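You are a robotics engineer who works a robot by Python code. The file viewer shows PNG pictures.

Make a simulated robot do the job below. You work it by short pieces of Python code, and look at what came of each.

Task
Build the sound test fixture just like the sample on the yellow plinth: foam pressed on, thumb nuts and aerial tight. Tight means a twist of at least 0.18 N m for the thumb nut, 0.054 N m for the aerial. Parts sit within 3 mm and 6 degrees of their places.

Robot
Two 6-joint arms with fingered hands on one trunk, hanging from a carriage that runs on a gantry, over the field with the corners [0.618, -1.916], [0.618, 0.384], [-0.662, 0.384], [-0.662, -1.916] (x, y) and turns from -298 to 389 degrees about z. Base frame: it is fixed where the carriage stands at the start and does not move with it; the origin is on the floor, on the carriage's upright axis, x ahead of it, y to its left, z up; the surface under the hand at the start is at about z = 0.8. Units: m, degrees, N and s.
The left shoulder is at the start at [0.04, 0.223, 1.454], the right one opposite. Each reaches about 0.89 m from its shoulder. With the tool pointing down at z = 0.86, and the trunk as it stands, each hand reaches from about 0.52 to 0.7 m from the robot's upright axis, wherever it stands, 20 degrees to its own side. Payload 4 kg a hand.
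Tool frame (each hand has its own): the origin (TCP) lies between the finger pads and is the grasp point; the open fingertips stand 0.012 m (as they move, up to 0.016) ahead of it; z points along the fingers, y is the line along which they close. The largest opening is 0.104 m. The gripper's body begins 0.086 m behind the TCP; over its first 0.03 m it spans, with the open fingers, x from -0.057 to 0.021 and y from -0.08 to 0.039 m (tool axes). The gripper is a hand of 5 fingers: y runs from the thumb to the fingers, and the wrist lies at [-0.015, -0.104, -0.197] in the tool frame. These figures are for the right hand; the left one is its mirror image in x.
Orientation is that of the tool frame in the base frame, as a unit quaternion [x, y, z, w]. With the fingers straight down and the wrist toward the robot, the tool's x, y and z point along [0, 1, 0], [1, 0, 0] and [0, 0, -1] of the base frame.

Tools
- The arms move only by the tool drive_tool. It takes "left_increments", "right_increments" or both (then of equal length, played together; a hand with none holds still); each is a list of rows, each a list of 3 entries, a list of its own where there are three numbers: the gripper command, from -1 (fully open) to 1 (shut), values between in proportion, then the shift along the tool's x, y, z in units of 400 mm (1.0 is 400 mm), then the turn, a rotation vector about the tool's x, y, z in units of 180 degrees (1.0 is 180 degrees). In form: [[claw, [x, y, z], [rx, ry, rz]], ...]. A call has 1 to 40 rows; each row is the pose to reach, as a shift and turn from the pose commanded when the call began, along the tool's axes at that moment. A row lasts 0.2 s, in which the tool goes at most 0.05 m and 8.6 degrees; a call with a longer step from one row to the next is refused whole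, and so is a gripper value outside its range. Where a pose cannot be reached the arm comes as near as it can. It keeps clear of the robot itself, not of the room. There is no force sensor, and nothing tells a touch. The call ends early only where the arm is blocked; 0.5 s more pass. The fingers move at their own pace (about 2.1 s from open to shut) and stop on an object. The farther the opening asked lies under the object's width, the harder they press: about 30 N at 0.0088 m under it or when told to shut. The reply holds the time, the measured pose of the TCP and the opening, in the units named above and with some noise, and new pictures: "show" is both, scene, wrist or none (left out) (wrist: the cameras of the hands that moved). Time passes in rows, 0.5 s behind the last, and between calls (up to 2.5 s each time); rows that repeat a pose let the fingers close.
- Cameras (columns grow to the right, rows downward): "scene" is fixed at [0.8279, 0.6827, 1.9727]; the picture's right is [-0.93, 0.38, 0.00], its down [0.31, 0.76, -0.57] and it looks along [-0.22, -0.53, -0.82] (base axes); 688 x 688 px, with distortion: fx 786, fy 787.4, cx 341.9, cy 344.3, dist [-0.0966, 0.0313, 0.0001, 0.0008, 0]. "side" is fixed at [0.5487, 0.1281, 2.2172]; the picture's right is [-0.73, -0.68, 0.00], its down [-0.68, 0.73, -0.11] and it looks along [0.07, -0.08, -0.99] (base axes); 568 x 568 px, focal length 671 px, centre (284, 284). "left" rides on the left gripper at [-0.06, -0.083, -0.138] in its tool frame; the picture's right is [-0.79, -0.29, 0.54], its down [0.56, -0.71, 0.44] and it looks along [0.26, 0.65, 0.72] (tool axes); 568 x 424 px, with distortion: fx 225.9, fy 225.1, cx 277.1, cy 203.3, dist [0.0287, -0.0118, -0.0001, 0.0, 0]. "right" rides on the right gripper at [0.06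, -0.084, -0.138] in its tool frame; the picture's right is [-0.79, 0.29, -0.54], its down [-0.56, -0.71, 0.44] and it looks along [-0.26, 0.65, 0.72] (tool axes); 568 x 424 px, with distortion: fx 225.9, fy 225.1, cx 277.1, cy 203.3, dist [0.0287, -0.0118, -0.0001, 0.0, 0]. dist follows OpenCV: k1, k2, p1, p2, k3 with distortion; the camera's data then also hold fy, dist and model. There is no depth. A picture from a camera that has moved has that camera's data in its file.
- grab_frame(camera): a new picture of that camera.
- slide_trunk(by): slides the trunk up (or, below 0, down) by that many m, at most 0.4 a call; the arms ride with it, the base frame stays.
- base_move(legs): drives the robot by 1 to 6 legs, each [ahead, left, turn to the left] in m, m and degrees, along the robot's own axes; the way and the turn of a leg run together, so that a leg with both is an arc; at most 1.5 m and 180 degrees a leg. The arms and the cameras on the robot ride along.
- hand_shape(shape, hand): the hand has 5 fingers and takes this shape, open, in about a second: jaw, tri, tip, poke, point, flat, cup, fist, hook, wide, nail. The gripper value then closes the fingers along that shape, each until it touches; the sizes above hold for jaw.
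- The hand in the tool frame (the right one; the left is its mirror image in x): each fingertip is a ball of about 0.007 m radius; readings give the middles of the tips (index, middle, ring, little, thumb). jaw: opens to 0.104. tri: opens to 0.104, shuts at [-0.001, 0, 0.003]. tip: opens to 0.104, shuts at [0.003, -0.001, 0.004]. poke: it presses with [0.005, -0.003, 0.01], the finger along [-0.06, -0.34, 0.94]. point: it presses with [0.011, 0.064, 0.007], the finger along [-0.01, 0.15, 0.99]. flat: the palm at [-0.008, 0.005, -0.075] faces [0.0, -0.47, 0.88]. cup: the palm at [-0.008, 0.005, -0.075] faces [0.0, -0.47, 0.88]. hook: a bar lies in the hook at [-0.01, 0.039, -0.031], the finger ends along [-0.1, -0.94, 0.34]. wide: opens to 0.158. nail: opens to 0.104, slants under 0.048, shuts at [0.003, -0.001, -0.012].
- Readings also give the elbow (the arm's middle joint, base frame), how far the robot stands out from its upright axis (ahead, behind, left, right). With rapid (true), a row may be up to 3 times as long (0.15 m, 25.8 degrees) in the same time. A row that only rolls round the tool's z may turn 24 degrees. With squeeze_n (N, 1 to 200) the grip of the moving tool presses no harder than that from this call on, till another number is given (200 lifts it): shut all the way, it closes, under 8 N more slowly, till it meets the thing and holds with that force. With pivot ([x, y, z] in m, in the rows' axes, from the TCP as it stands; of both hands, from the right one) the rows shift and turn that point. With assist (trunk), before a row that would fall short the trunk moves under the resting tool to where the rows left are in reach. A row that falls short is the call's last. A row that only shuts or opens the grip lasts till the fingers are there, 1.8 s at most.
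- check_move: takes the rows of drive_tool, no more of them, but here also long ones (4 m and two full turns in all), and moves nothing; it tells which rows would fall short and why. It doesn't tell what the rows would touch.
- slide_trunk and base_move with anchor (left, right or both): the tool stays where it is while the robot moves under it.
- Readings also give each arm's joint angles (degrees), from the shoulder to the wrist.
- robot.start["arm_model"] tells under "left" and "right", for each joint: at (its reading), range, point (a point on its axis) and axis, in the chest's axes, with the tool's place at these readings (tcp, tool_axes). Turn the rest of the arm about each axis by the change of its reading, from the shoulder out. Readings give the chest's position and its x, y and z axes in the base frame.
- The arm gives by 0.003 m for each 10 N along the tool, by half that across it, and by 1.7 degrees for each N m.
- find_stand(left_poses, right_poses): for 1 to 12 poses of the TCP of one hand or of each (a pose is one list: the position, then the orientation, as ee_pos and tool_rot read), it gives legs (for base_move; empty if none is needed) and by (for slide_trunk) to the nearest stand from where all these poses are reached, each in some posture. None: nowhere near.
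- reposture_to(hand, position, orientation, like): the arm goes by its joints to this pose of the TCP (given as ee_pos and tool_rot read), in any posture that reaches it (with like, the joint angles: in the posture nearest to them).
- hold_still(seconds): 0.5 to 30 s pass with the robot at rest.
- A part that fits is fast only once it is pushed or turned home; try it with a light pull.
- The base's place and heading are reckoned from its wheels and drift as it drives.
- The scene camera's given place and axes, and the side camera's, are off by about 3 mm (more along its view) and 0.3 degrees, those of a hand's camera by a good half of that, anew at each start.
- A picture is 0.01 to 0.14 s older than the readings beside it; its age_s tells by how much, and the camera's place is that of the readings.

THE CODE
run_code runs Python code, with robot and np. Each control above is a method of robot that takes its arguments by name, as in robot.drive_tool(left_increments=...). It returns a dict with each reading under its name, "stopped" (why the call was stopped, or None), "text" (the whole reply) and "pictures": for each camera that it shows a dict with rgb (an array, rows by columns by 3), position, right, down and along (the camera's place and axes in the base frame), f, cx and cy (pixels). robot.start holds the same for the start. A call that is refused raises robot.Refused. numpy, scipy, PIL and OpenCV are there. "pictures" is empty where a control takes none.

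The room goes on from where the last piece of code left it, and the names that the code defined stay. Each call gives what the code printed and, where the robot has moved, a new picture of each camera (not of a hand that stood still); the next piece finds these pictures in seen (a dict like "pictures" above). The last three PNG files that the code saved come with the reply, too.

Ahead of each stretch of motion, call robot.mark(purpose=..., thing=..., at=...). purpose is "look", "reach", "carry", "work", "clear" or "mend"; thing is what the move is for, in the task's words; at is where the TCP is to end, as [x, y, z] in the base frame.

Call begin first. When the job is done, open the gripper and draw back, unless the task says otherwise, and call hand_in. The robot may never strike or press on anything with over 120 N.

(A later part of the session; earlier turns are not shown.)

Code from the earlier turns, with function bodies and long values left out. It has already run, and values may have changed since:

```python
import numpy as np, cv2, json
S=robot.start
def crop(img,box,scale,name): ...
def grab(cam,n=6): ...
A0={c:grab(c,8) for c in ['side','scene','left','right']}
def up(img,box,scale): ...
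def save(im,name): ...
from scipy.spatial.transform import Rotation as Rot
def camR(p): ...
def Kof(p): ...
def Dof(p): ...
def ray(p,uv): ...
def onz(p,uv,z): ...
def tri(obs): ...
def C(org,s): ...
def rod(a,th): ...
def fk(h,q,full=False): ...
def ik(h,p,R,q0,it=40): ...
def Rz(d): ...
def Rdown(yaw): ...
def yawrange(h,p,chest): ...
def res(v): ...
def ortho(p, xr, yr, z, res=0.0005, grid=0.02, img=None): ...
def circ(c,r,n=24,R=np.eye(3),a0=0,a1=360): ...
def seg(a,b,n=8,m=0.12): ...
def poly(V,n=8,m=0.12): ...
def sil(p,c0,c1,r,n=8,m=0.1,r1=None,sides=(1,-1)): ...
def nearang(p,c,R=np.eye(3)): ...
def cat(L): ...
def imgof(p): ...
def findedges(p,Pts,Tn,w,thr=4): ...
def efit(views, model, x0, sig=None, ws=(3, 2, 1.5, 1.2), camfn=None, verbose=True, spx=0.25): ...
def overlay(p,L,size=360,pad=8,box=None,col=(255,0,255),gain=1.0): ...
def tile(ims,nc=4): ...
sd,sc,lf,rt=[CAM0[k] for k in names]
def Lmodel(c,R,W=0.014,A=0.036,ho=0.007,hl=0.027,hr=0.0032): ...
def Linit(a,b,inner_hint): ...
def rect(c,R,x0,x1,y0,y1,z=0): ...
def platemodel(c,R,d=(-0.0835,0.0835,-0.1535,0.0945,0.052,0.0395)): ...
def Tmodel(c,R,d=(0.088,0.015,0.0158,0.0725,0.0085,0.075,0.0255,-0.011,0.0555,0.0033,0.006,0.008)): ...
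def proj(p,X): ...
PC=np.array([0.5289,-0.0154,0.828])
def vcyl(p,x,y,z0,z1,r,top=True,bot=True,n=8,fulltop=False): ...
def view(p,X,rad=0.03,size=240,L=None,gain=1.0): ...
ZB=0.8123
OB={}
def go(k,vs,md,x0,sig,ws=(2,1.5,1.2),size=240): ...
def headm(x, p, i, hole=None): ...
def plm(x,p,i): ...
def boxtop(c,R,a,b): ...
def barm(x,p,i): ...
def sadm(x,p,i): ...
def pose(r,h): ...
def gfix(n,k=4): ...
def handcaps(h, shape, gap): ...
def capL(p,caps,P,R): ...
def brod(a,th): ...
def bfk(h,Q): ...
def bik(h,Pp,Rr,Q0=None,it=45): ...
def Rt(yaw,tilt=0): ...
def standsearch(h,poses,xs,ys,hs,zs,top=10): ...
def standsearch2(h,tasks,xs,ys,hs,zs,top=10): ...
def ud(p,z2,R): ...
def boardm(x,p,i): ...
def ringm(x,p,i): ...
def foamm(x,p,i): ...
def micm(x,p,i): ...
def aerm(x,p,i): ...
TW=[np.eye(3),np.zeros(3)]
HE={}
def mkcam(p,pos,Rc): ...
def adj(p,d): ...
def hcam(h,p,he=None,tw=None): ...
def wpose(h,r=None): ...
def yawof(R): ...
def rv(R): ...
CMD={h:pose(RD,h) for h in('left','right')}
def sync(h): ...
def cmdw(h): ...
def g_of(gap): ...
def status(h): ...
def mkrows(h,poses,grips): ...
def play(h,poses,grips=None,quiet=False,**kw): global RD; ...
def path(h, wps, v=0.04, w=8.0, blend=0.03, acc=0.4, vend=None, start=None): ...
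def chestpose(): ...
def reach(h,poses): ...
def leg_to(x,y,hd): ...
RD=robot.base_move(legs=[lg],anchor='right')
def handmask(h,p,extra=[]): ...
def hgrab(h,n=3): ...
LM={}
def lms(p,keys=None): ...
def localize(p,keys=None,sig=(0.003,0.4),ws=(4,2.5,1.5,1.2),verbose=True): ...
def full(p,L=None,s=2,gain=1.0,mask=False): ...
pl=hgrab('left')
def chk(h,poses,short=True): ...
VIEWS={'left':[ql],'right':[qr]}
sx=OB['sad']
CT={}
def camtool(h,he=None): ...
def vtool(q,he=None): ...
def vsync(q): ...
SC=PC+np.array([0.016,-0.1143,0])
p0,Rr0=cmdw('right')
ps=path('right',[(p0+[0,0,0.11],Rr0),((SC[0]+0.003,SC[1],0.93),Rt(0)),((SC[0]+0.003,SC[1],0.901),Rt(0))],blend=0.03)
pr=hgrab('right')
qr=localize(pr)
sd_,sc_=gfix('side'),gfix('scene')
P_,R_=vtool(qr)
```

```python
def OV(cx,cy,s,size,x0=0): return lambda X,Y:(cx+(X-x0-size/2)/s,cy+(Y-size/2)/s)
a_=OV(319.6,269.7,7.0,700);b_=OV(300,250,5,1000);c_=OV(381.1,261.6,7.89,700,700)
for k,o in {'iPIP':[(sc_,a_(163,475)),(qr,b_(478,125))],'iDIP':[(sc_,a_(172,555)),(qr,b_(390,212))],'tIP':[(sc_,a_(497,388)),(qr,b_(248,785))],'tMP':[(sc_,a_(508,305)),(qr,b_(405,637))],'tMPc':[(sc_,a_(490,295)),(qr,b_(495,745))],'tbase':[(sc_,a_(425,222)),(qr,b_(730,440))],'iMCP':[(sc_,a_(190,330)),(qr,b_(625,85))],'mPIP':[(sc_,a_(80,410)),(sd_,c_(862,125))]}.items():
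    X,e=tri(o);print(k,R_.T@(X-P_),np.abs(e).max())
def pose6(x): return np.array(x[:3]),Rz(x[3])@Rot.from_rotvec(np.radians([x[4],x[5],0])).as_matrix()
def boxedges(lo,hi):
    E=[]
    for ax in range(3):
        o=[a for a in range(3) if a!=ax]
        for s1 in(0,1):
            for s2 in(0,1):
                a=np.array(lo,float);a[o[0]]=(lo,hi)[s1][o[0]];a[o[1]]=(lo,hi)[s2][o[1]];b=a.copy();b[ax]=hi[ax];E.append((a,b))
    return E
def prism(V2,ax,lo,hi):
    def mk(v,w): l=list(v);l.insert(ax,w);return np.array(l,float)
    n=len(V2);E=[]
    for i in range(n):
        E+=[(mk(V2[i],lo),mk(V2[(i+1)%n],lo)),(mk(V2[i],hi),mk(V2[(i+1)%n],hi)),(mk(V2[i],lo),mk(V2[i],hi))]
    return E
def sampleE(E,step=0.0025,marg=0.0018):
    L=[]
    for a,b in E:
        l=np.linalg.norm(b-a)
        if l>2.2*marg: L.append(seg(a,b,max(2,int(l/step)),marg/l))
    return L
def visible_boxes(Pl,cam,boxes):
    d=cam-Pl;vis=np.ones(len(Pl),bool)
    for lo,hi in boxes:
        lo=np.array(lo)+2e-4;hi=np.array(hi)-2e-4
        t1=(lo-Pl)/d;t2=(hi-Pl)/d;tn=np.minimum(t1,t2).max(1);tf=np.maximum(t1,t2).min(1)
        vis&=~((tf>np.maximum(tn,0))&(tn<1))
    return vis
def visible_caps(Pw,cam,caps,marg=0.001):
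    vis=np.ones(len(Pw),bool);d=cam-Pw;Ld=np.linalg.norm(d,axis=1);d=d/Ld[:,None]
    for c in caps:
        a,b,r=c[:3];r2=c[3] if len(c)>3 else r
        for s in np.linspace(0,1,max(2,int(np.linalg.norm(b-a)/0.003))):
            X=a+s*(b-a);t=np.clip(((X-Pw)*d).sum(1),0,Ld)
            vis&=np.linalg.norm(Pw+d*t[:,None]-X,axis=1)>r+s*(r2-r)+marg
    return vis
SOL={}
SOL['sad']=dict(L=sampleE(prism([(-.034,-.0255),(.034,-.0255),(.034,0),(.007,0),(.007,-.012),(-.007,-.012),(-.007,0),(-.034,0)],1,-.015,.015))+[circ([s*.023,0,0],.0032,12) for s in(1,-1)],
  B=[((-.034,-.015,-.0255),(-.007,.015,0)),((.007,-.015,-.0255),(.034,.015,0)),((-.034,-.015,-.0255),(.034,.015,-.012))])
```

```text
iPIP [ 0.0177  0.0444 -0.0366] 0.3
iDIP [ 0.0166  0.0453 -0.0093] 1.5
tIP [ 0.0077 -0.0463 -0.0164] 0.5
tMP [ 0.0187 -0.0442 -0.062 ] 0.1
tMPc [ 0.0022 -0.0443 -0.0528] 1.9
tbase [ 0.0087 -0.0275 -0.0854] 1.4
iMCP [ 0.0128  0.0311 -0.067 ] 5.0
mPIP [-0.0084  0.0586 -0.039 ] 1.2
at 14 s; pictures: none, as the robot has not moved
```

```python
def handcaps(h,shape,gap=None,tips=None):
    if tips is None: iy=my=gap/2+0.005;ty=-gap/2-0.008
    else: iy,my,ty=tips[0][1],tips[1][1],tips[4][1]
    A=np.array;Cp=[]
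    def finger(x0,xt,y,dy=0.):
        tip=A([xt,y,0.004]);dip=A([xt+0.001*np.sign(x0),0.044+dy*.4+(y-0.037)*0.8,-0.012]);pip=A([(x0+xt)/2,0.046+dy+(y-0.037)*0.4,-0.037]);mcp=A([x0,0.025+dy*.4,-0.074])
        return [(tip,dip,0.007),(dip,pip,0.008),(pip,mcp,0.009)]
    def curled(x0,xt,dz=0):
        mcp=A([x0,0.026,-0.078+dz]);pip=A([xt,0.020,-0.036+dz]);dip=A([xt,-0.003,-0.036+dz]);tip=A([xt,-0.007,-0.052+dz])
        return [(tip,dip,0.0075),(dip,pip,0.0085),(pip,mcp,0.009)]
    xi=0.005+0.006*np.clip((iy-0.007)/0.051,0,1) if tips is None else abs(tips[0][0])
    Cp+=finger(0.012,xi,iy)
    Cp+=finger(-0.009,-0.010,my,0.006) if shape in('tri','jaw') else curled(-0.009,-0.010,0.003)
    Cp+=curled(-0.029,-0.026,-0.003)+curled(-0.047,-0.043,-0.010)
    tip=A([0,ty,0.003]);ip=A([0,-0.046+(ty+0.042)*0.7,-0.017]);mp=A([0.001,-0.044+(ty+0.042)*0.3,-0.053]);cm=A([0.003,-0.027,-0.088])
    Cp+=[(tip,ip,0.0075),(ip,mp,0.0095),(mp,cm,0.0135)]
    for x in(0.005,-0.018,-0.04): Cp.append((A([x,0.016,-0.088]),A([x*0.6-0.006,-0.05,-0.145]),0.019))
    Cp.append((A([-0.015,-0.06,-0.16]),A([-0.015,-0.104,-0.197]),0.043))
    Cp.append((A([0.066,-0.094,-0.152]),A([0.03,-0.10,-0.17]),0.018))
    m=A([1,1,1.]) if h=='right' else A([-1,1,1.])
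    return [(a*m,b*m,r) for a,b,r in Cp]
def wcaps(h,PR,own=False):
    P_,R_=PR;C_=handcaps(h,RD[h+'_shape'],tips=RD[h+'_fingertips'])
    if own: C_=C_[:15]
    else: C_=C_+[(np.array([-0.015*(1 if h=='right' else -1),-0.104,-0.197]),np.array([0.07*(1 if h=='right' else -1),-0.104,-0.197]),0.05)]
    return [(P_+R_@a,P_+R_@b,r) for a,b,r in C_]
def handmask(h,p):
    m=np.zeros((424,568),np.uint8)
    pl=np.array([[568,190],[500,170],[400,148],[350,136],[322,150],[318,172],[335,197],[312,210],[292,240],[283,265],[300,300],[345,305],[375,292],[420,340],[470,424],[568,424]])
    if h=='left': pl[:,0]=555-pl[:,0];pl[pl[:,0]<0,0]=0
    cv2.fillPoly(m,[pl],1)
    for a,b,r in wcaps(h,vtool(dict(p,h=h)),True):
        for s in np.linspace(0,1,10):
            X=a+s*(b-a);d=(X-p['position'])@p['along'];u=proj(p,X)[0]
            cv2.circle(m,(int(u[0]),int(u[1])),int(1.05*r*p['f']/d+2),1,-1)
    return m>0
def solfit(name,views,x0,sig,h=None,PR=None,ws=(3,2,1.5,1.2),extra_caps=[],show='a.png',size=420,gain=1.4):
    so=SOL[name];c,R=pose6(x0);sel=[]
    Pl,Tl=cat(so['L'])
    for p in views:
        vis=visible_boxes(Pl,R.T@(p['position']-c),so['B'])
        caps=list(extra_caps)+(wcaps(h,PR,own=p.get('h')==h) if h else [])
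        vis&=visible_caps(Pl@R.T+c,p['position'],caps,0.001);sel.append(vis)
    def md(x,p,i):
        c,R=pose6(x);return [(Pl[sel[i]]@R.T+c,Tl[sel[i]]@R.T)]
    x=efit(views,md,x0,sig,ws=ws)
    if show: save(tile([view(p,c,so.get('rad',0.05),size,md(x,p,i),gain) for i,p in enumerate(views)],3),show)
    return x
qr['mask']=handmask('right',qr)
qr=localize(qr);P_,R_=vtool(qr)
x=solfit('sad',[qr,sc_,sd_],[P_[0]-0.003,P_[1],P_[2]+0.0045,0,0,0],[.003]*3+[3,3,3],'right',(P_,R_))
x1=solfit('sad',[qr],x,[.003]*3+[3,3,3],'right',(P_,R_),show=None)
x2=solfit('sad',[sc_,sd_],x,[.003]*3+[3,3,3],'right',(P_,R_),show=None)
print(SC)
save(full(qr,lms(qr),mask=True),'b.png')
```

```text
loc dpos mm [-0.02  0.03  0.03] deg [-0.01   0.     0.001] n 378 med 0.12
fit [ 0.5462 -0.1295  0.9076 -0.8434  0.4124  0.4397] sd [0.     0.0001 0.0001 0.0921 0.14   0.1844] ['131/177 0.22', '183/185 0.17', '95/108 0.08']
fit [ 0.5453 -0.129   0.9093 -1.0773  0.3849  1.6094] sd [0.0003 0.0002 0.0005 0.1131 0.1564 0.3157] ['132/170 0.17']
fit [ 0.5461 -0.1293  0.9077 -0.7124 -0.0338 -0.2261] sd [0.0001 0.0001 0.0002 0.2121 0.2725 0.3478] ['175/176 0.13', '96/107 0.07']
[ 0.5449 -0.1297  0.828 ]
at 14 s; pictures: a.png, b.png
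```

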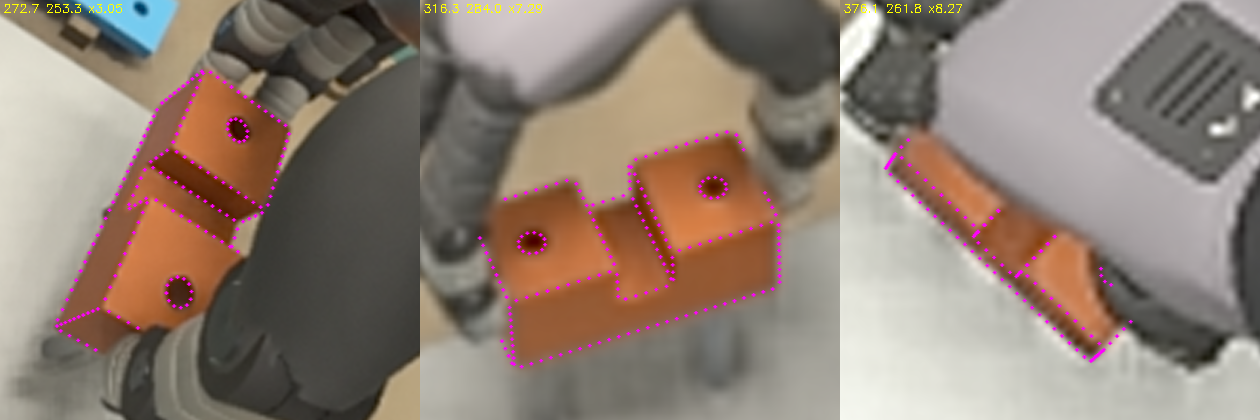

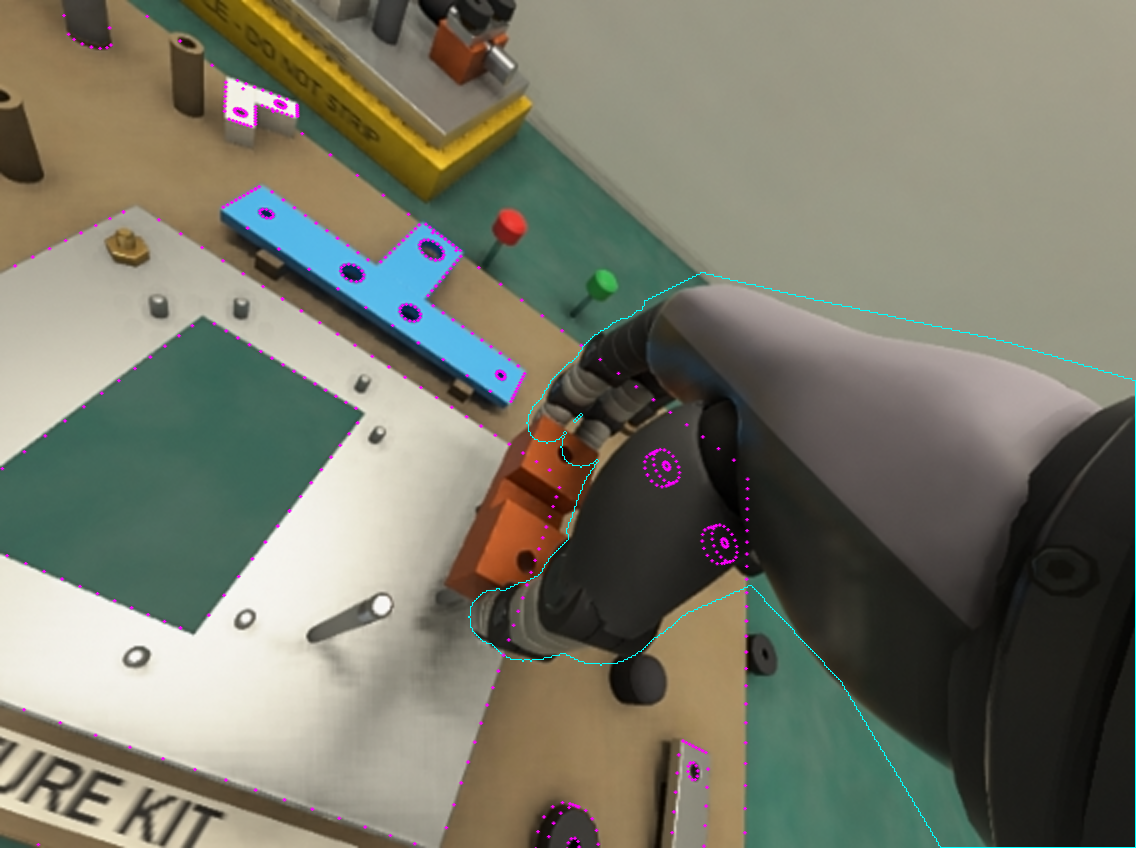

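```python
def toolfor(h,now,target,PR=None):
    # commanded tool pose that carries the part from pose now to pose target
    c,R=now;c2,R2=target;pc,Rc=cmdw(h);D=R2@R.T
    return np.array(c2)+D@(pc-c),D@Rc
def look(h,keys=None,fixed=True,n=3):
    global sd_,sc_
    p=hgrab(h,n);q=localize(p,keys);VIEWS[h].append(q)
    if fixed: sd_,sc_=gfix('side',n),gfix('scene',n)
    return q
vsync(qr)
SC=np.array([0.54515,-0.12975,0.828])
tg=toolfor('right',pose6(x),(SC+[0,0,0.0255+0.0485],Rz(0.05)))
play('right',path('right',[tg],v=0.01))
qr=look('right');P_,R_=vtool(qr);print(P_,cmdw('right')[0])
x=solfit('sad',[qr,sc_,sd_],np.r_[SC+[0,0,0.074],0,0,0],[.003]*3+[3,3,3],'right',(P_,R_))
x2=solfit('sad',[sc_,sd_],x,[.003]*3+[3,3,3],'right',(P_,R_),show=None)
```

```text
vision tool [ 0.5471 -0.1296  0.9038] yaw -0.35 z [-0.0057  0.0004 -1.    ] | vis-cmd mm [-0.79  0.1   2.84] deg [ 0.02  0.33 -0.35]
right t=14.7 pos [ 0.5478 -0.1303  0.899 ] yaw 0.49 z-axis [ 0.0071 -0.0042 -1.    ] | meas-cmd mm [ 1.66 -0.41  0.76] deg [ 0.15 -0.29 -0.06] gap 0.0619 stopped None
loc dpos mm [0.23 0.6  0.55] deg [ 0.059  0.012 -0.096] n 362 med 0.13
[ 0.5476 -0.1295  0.8988] [ 0.5461 -0.1299  0.8982]
fit [ 0.5466 -0.1293  0.9026 -0.0628  0.3558 -0.3147] sd [0.     0.0001 0.0001 0.0922 0.1332 0.1885] ['133/174 0.19', '176/179 0.16', '95/106 0.12']
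fit [ 0.5465 -0.1292  0.9027  0.3683  0.1007 -1.4193] sd [0.0001 0.0001 0.0002 0.2154 0.2806 0.3536] ['173/176 0.15', '98/105 0.11']
at 15 s; pictures: scene, right, side, a.png
```

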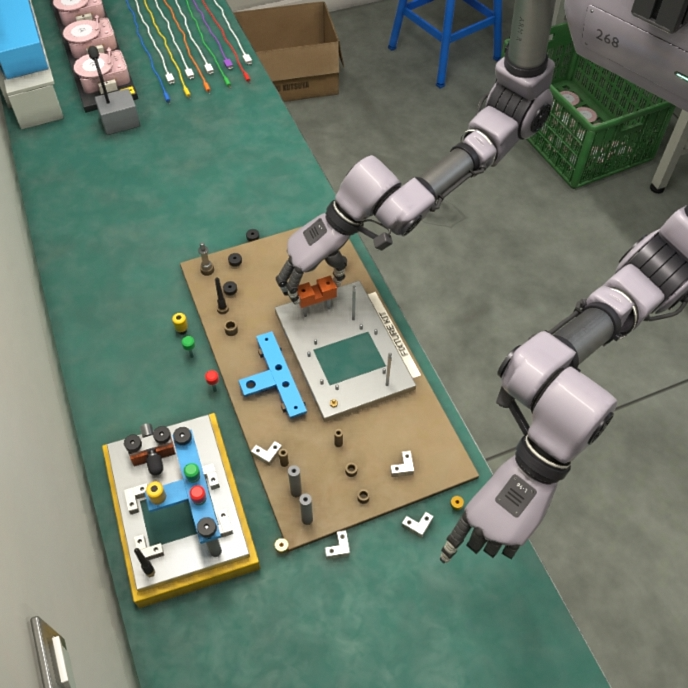

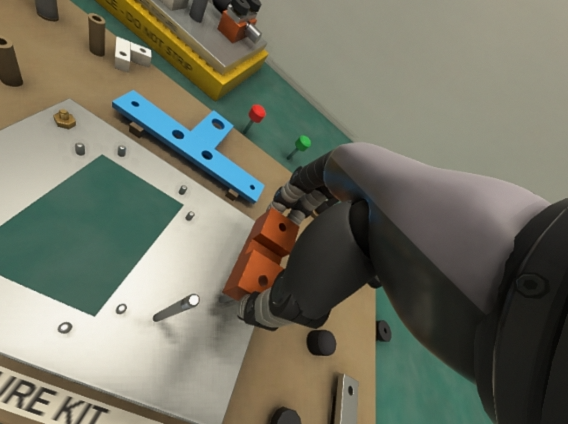

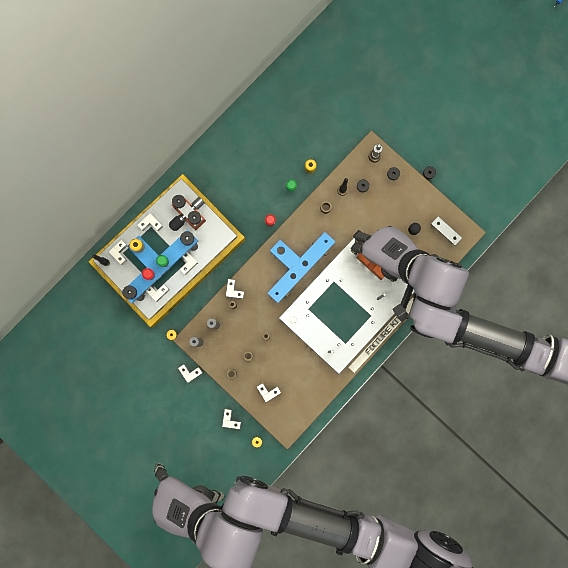

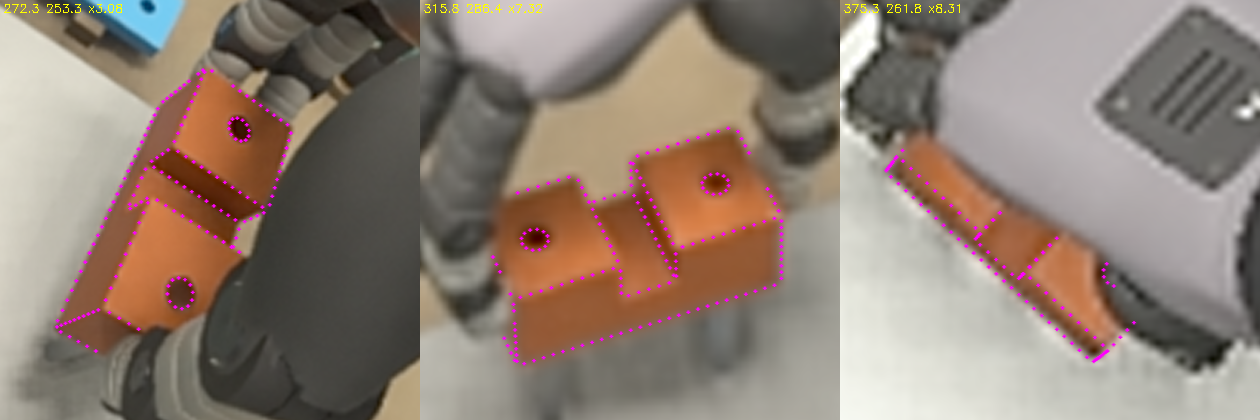

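```python
def shift(h,d,v=0.01,**kw):
    p,R=cmdw(h);return play(h,path(h,[(p+np.array(d),R)],v=v),**kw)
Pprev=P_.copy()
shift('right',[-0.0015,-0.0005,-0.002])
qr=look('right');P_,R_=vtool(qr);print((P_-Pprev)*1000,R_[:,2],yawof(R_))
x=solfit('sad',[qr,sc_,sd_],np.r_[SC+[0,0,0.0726],0,0,0],[.003]*3+[3,3,3],'right',(P_,R_))
```

```text
right t=15.3 pos [ 0.5469 -0.1304  0.8957] yaw 0.49 z-axis [ 0.0071 -0.0042 -1.    ] | meas-cmd mm [ 2.26 -0.01 -0.54] deg [ 0.15 -0.29 -0.06] gap 0.0619 stopped None
loc dpos mm [ 0.1   0.41 -0.7 ] deg [-0.008  0.057  0.023] n 362 med 0.12
[-1.7533 -0.6056 -2.6331] [ 0.0071 -0.0031 -1.    ] 0.40307628684964036
fit [ 0.5448 -0.1299  0.8999 -0.0152  0.2575 -0.1756] sd [0.     0.     0.0001 0.0918 0.1337 0.1858] ['133/169 0.19', '176/177 0.12', '99/103 0.13']
at 15 s; pictures: scene, side, a.png
```

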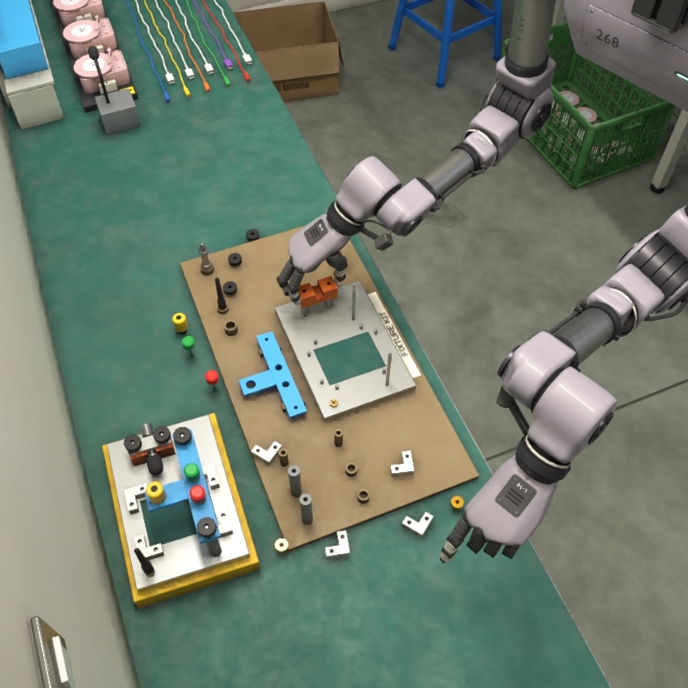

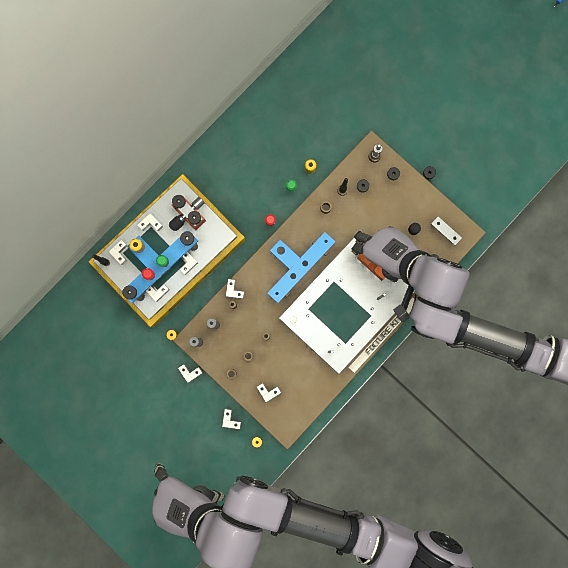

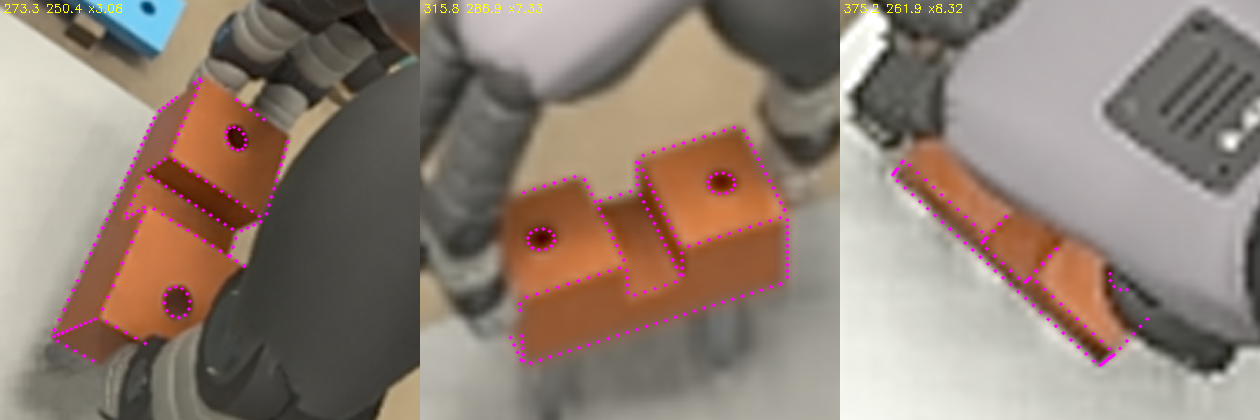

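```python
Pprev=P_.copy()
shift('right',[0.0002,0.0001,-0.006],v=0.003)
qr=look('right');P_,R_=vtool(qr);print((P_-Pprev)*1000,R_[:,2],yawof(R_))
x=solfit('sad',[qr,sc_,sd_],np.r_[SC+[0,0,0.0665],0,0,0],[.003]*3+[3,3,3],'right',(P_,R_))
```

```text
right t=16.3 pos [ 0.5461 -0.131   0.891 ] yaw 0.49 z-axis [ 0.0057 -0.0056 -1.    ] | meas-cmd mm [ 1.26 -0.71  0.76] deg [ 0.07 -0.21 -0.06] gap 0.0618 stopped None
loc dpos mm [ 0.59 -0.78 -0.9 ] deg [ 0.102 -0.005 -0.068] n 357 med 0.11
[-0.3411 -0.5319 -5.7038] [ 0.0066 -0.0038 -1.    ] 0.4409973535540803
fit [ 0.5445 -0.1299  0.8943 -0.766  -0.2469 -0.4734] sd [0.     0.0001 0.0001 0.0915 0.1329 0.189 ] ['133/170 0.17', '169/175 0.14', '99/107 0.14']
at 16 s; pictures: scene, right, side, a.png
```

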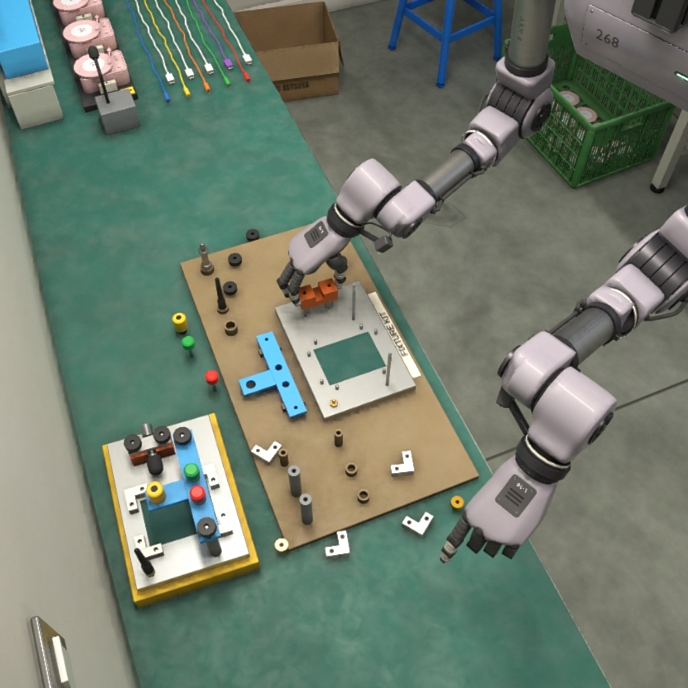

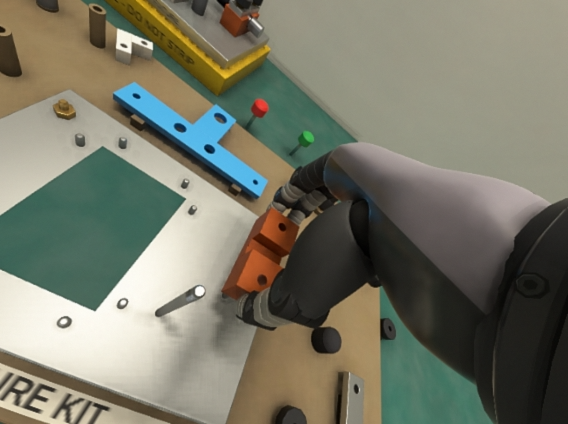

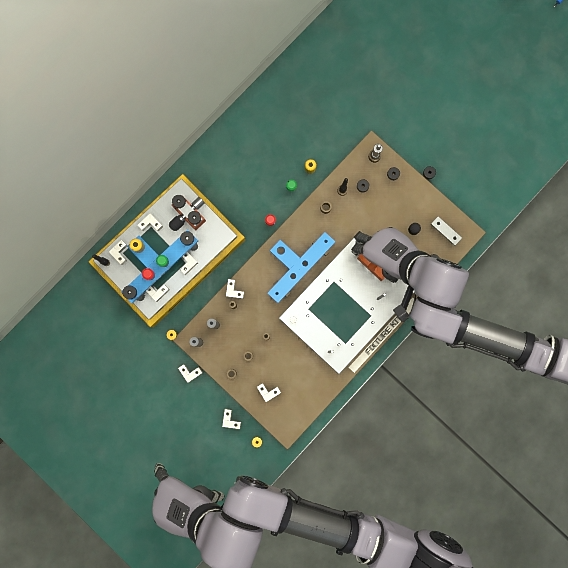

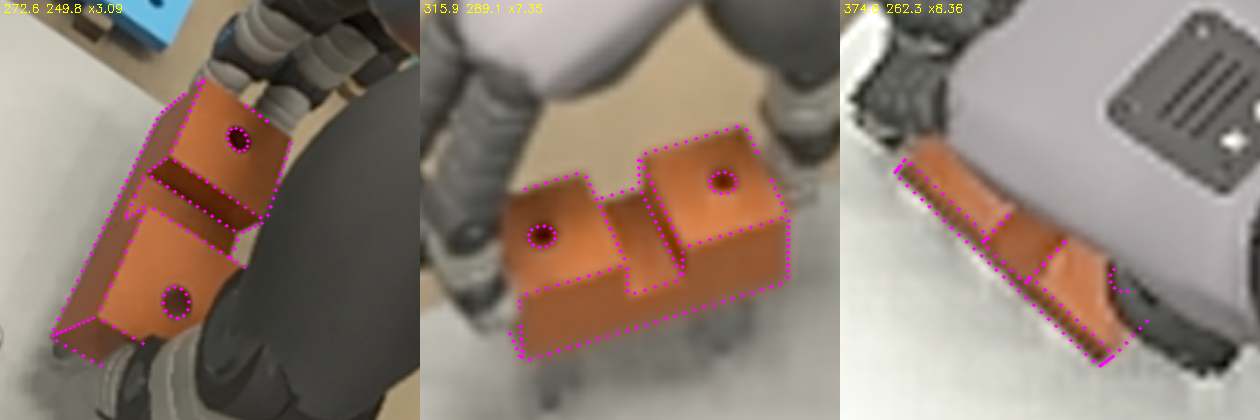

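```python
Pprev=P_.copy()
shift('right',[0.0,0.0,-0.0412],v=0.008)
qr=look('right');P_,R_=vtool(qr);print((P_-Pprev)*1000,R_[:,2],yawof(R_))
x=solfit('sad',[qr,sc_,sd_],np.r_[SC+[0,0,0.0255],0,0,0],[.003]*3+[3,3,3],'right',(P_,R_))
```

```text
right t=18.0 pos [ 0.547  -0.1294  0.8498] yaw 0.33 z-axis [ 0.0071 -0.0042 -1.    ] | meas-cmd mm [2.16 0.89 0.76] deg [ 0.15 -0.29 -0.22] gap 0.0613 stopped None
loc dpos mm [0.09 0.1  0.07] deg [ 0.119 -0.088 -0.086] n 300 med 0.12
[  1.1656   0.7186 -40.36  ] [ 0.0082 -0.0044 -1.    ] 0.3905550244047232
fit [ 0.5454 -0.1299  0.8543 -0.3372  0.2259  0.2176] sd [0.0001 0.0001 0.0001 0.0951 0.1561 0.1927] ['111/172 0.21', '165/177 0.17', '99/103 0.14']
at 18 s; pictures: scene, right, side, a.png
```

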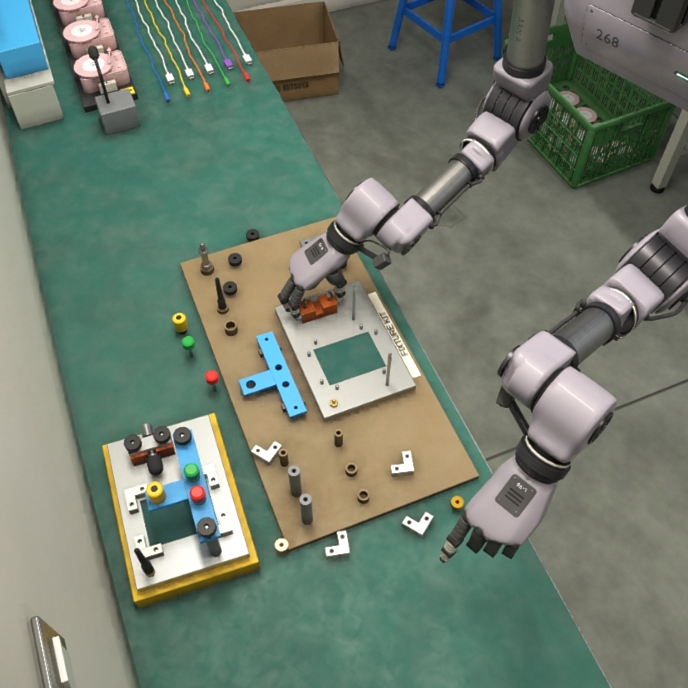

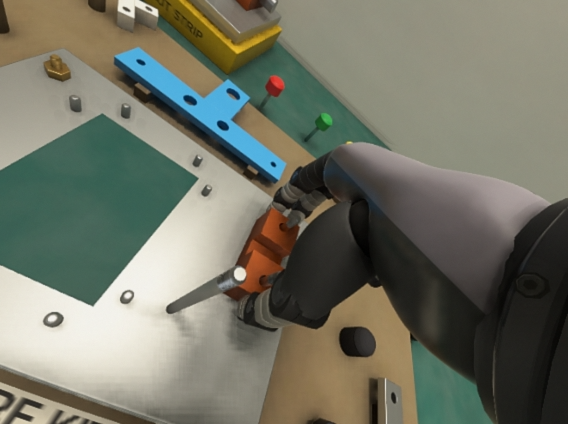

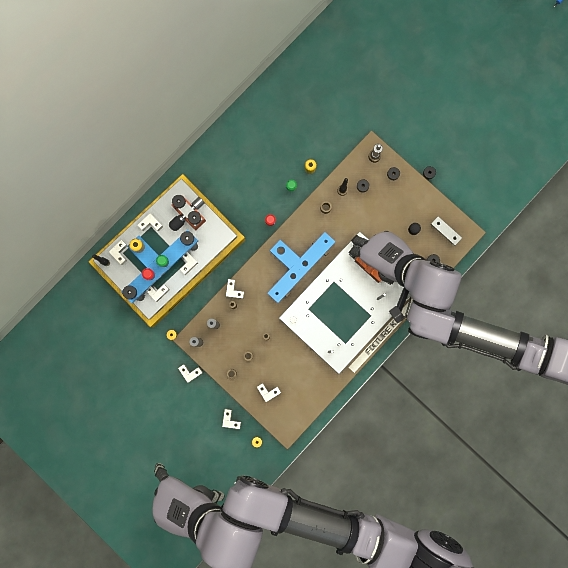

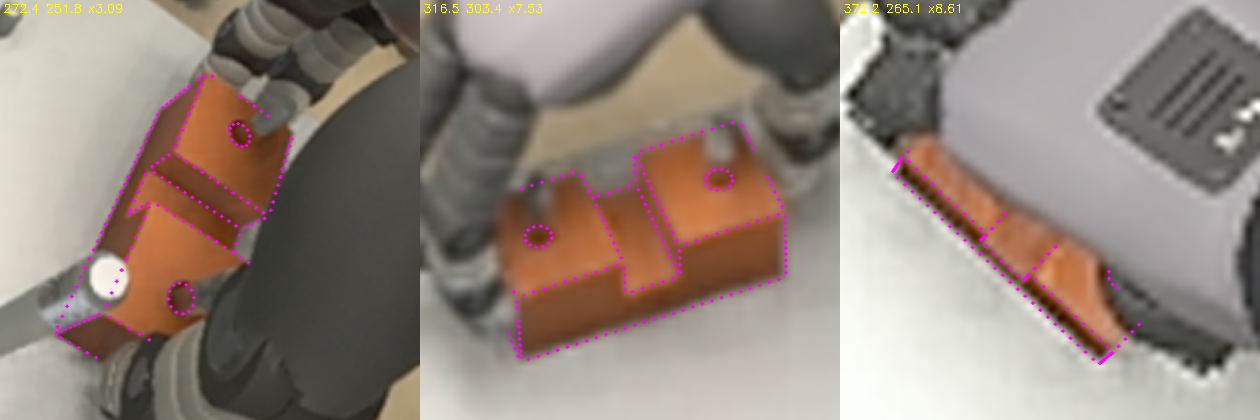

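```python
vsync(qr)
fo=OB['foam']
robot.mark(purpose='clear',thing='orange microphone saddle',at=[0.547,-0.129,0.895])
p0,Rr0=cmdw('right')
play('right',[(p0,Rr0)],g_of(0.082),quiet=True)
robot.mark(purpose='reach',thing='foam',at=[fo[0],fo[1],0.826])
ps=path('right',[(p0+[0,0,0.055],Rr0),((fo[0]+0.001,fo[1],0.905),Rt(0)),((fo[0]+0.001,fo[1],0.862),Rt(0))],blend=0.02)
gs=[g_of(0.082)]*3+[g_of(0.044)]*(len(ps)-3)
print(len(ps),reach('right',ps),[round(p[2],3) for p,R in ps])
play('right',ps,gs)
print(RD['right_fingertips'])
qr=look('right');P_,R_=vtool(qr);print(P_)
save(full(qr,lms(qr),mask=True),'a.png')
```

```text
vision tool [ 0.5467 -0.1299  0.8501] yaw 0.39 z [ 0.0082 -0.0044 -1.    ] | vis-cmd mm [1.87 0.4  1.03] deg [ 0.14 -0.36 -0.15]
7 (np.float64(23.3), np.float64(7.6), array([-23.,  20.,   0.,  98.,  -4., -43.,  39.])) [np.float64(0.865), np.float64(0.896), np.float64(0.905), np.float64(0.905), np.float64(0.904), np.float64(0.877), np.float64(0.862)]
right t=21.4 pos [ 0.5337 -0.2549  0.8604] yaw 0.49 z-axis [-0.0014 -0.0071 -1.    ] | meas-cmd mm [-0.43 -0.24 -1.6 ] deg [-0.41  0.08  0.49] gap 0.0426 stopped None
[[0.0078, 0.0286, 0.0041], [-0.0098, 0.028, 0.0033], [-0.0262, -0.0067, -0.0564], [-0.0418, -0.0084, -0.0625], [0.0007, -0.0255, 0.003]]
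loc dpos mm [ 0.57  1.   -0.24] deg [ 0.011 -0.156 -0.068] n 286 med 0.17
[ 0.534  -0.2544  0.8588]
at 21 s; pictures: scene, right, side, a.png
```

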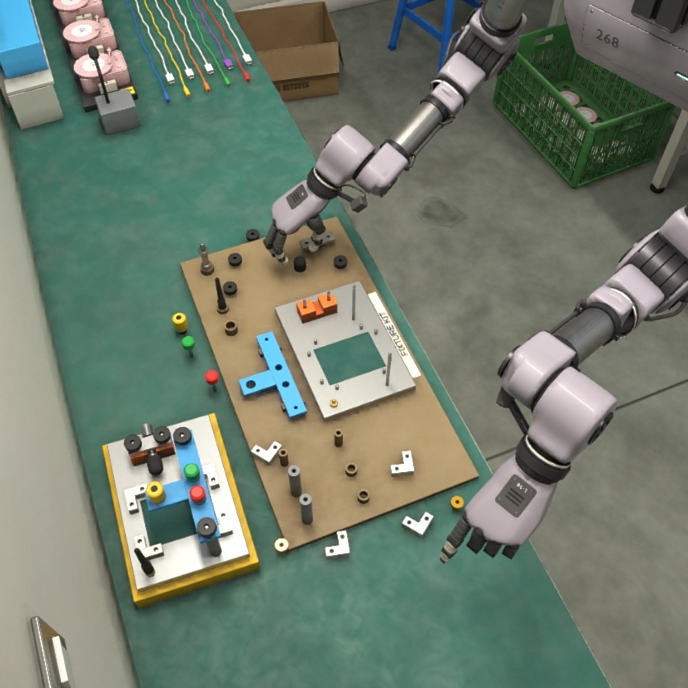

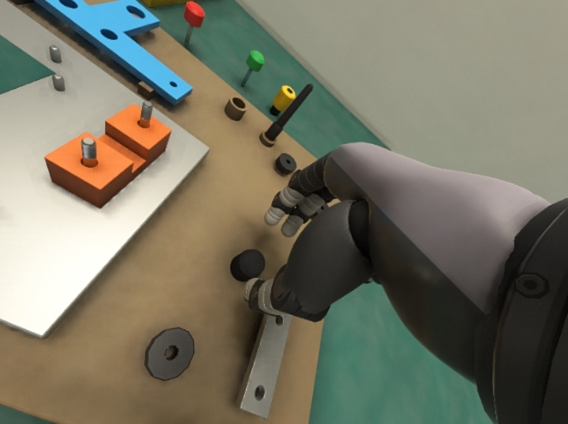

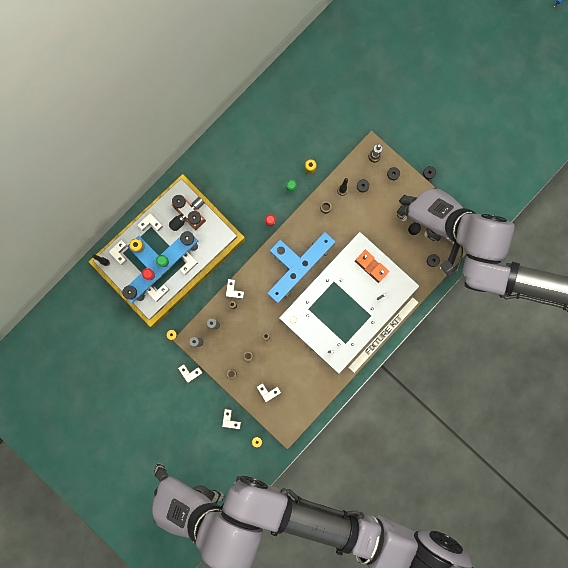

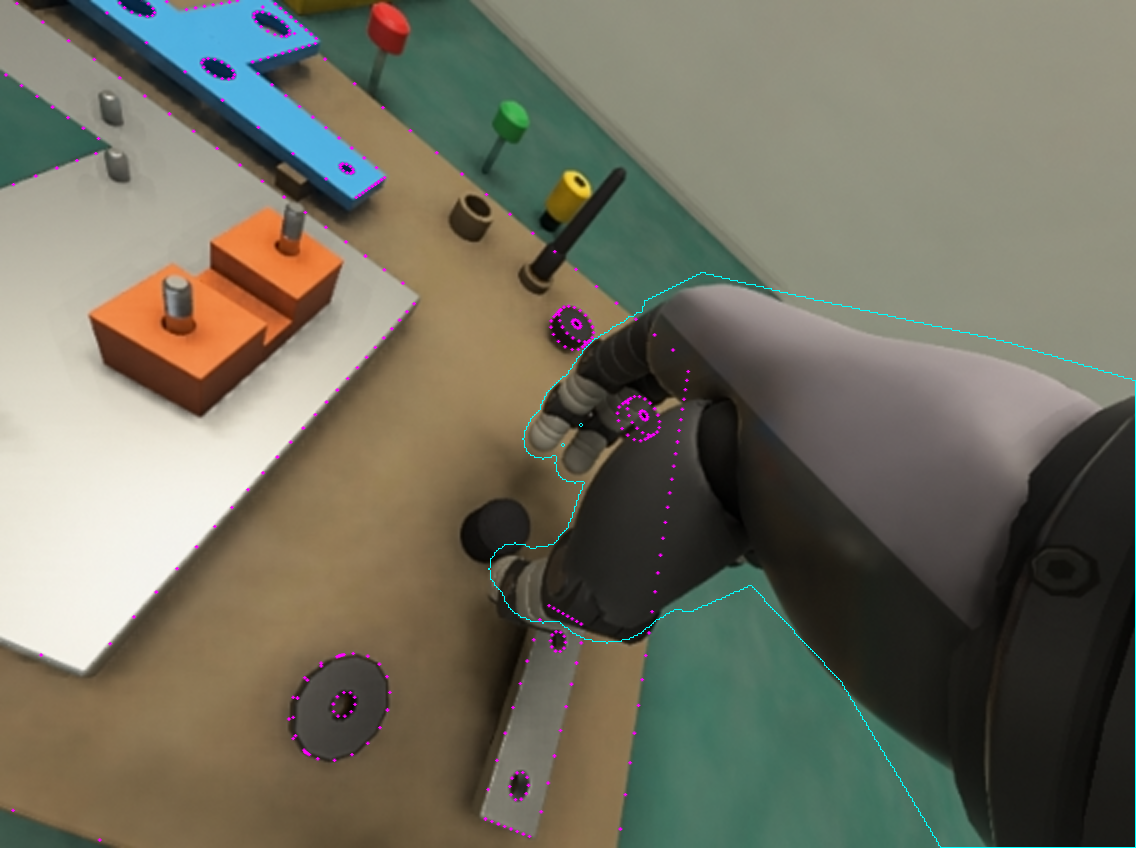

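```python
def lathe_all(p,c,R,prof,rims=True,ns=6,nc=20):
    # prof: list of (z0,z1,r0,r1); rims: True or list of (z,r)
    L=[]
    for z0,z1,r0,r1 in prof:
        L+=sil(p,c+R@[0,0,z0],c+R@[0,0,z1],r0,ns,0.15,r1=r1)
    rr=rims if rims is not True else sum([[(z0,r0),(z1,r1)] for z0,z1,r0,r1 in prof],[])
    for z,r in rr: L.append(circ(c+R@[0,0,z],r,nc,R))
    return cat(L)
def lathe_vis(Pw,cam,c,R,prof,tol=0.0003):
    Pl=(Pw-c)@R;d=R.T@(cam-c)-Pl;d/=np.linalg.norm(d,axis=1)[:,None]
    Q=Pl[:,None]+d[:,None]*np.arange(0.0005,0.12,0.0005)[None,:,None];rad=np.hypot(Q[...,0],Q[...,1]);ins=np.zeros(rad.shape,bool)
    for z0,z1,r0,r1 in prof:
        ins|=(Q[...,2]>z0)&(Q[...,2]<z1)&(rad<r0+(r1-r0)*(Q[...,2]-z0)/(z1-z0)-tol)
    return ~ins.any(1)
def lathefit(views,fn,x0,sig,h=None,PR=None,ws=(3,2,1.5,1.2),show='a.png',size=420,gain=1.6,rad=0.035,extra_caps=[],keep=None,occ=[],verbose=True):
    # fn(x)-> c,R,prof,rims
    sel=[];c,R,prof,rims=fn(np.array(x0,float))
    for i,p in enumerate(views):
        Pw,_=lathe_all(p,c,R,prof,rims);v=lathe_vis(Pw,p['position'],c,R,prof)
        for oc in occ: v&=lathe_vis(Pw,p['position'],*oc,tol=-0.0005)
        caps=list(extra_caps)+(wcaps(h,PR,own=p.get('h')==h) if h else [])
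        v&=visible_caps(Pw,p['position'],caps,0.001)
        if keep: v&=keep(Pw,i)
        sel.append(v)
    def md(x,p,i):
        Pw,Tw=lathe_all(p,*fn(x));return [(Pw[sel[i]],Tw[sel[i]])]
    x=efit(views,md,x0,sig,ws=ws,verbose=verbose)
    c,R,prof,rims=fn(x);mid=c+R@[0,0,(min(a[0] for a in prof)+max(a[1] for a in prof))/2]
    if show: save(tile([view(p,mid,rad,size,md(x,p,i),gain) for i,p in enumerate(views)],3),show)
    return x
VR=VIEWS['right'];print(len(VR))
def foamfn(x):
    return np.array([x[0],x[1],ZB]),np.eye(3),[(0,x[2],x[3],x[3]),(x[2],x[4],x[3],x[5])],[(0,x[3]),(x[4],x[5])]
xf=lathefit([VR[0],VR[3],VR[7],qr,sc_,sd],foamfn,[0.5331,-0.2547,0.018,0.012,0.023,0.0095],[.002,.002,.003,.002,.003,.002],rad=0.025,gain=2.2,ws=(2,1.5,1.2))
def micfn(x):
    prof=[(0.0,x[2],0.0125,0.0125),(x[2],x[3],x[4],x[4]),(x[3],x[5],x[6],x[6]),(x[5],x[7],x[8],x[8]),(x[7],x[9],x[10],x[10])]
    return np.array([x[0],x[1],ZB]),np.eye(3),prof,[(x[2],0.0125),(x[3],x[4]),(x[3],x[6]),(x[7],x[8]),(x[7],x[10]),(x[9],x[10])]
xm=lathefit([VR[1],VR[2],VR[0],sc_,sd_],micfn,[0.7011,-0.3148,0.012,0.022,0.0085,0.055,0.006,0.0575,0.009,0.073,0.004],[.002,.002]+[.003]*9,rad=0.045,gain=1.3,show='b.png')
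save(tile([overlay(VR[2],[],600,box=(182,235,50),gain=1.3),overlay(VR[1],[],600,box=(167,260,45),gain=1.3)],2),'c.png')
```

```text
9
fit [ 0.5327 -0.2542  0.0195  0.0119  0.0205  0.0113] sd [0.     0.0001 0.0002 0.     0.0002 0.0001] ['47/54 0.18', '39/55 0.07', '46/55 0.23', '30/55 0.15', '51/55 0.19', '55/55 0.27']
fit [ 0.701  -0.3152  0.0088  0.0203  0.0078  0.055   0.0063  0.0586  0.009   0.0711  0.0044] sd [0.     0.     0.0002 0.0002 0.     0.003  0.     0.0001 0.     0.0002 0.    ] ['119/140 0.19', '116/147 0.21', '124/152 0.42', '129/152 0.31', '144/149 0.28']
at 21 s; pictures: a.png, b.png, c.png
```

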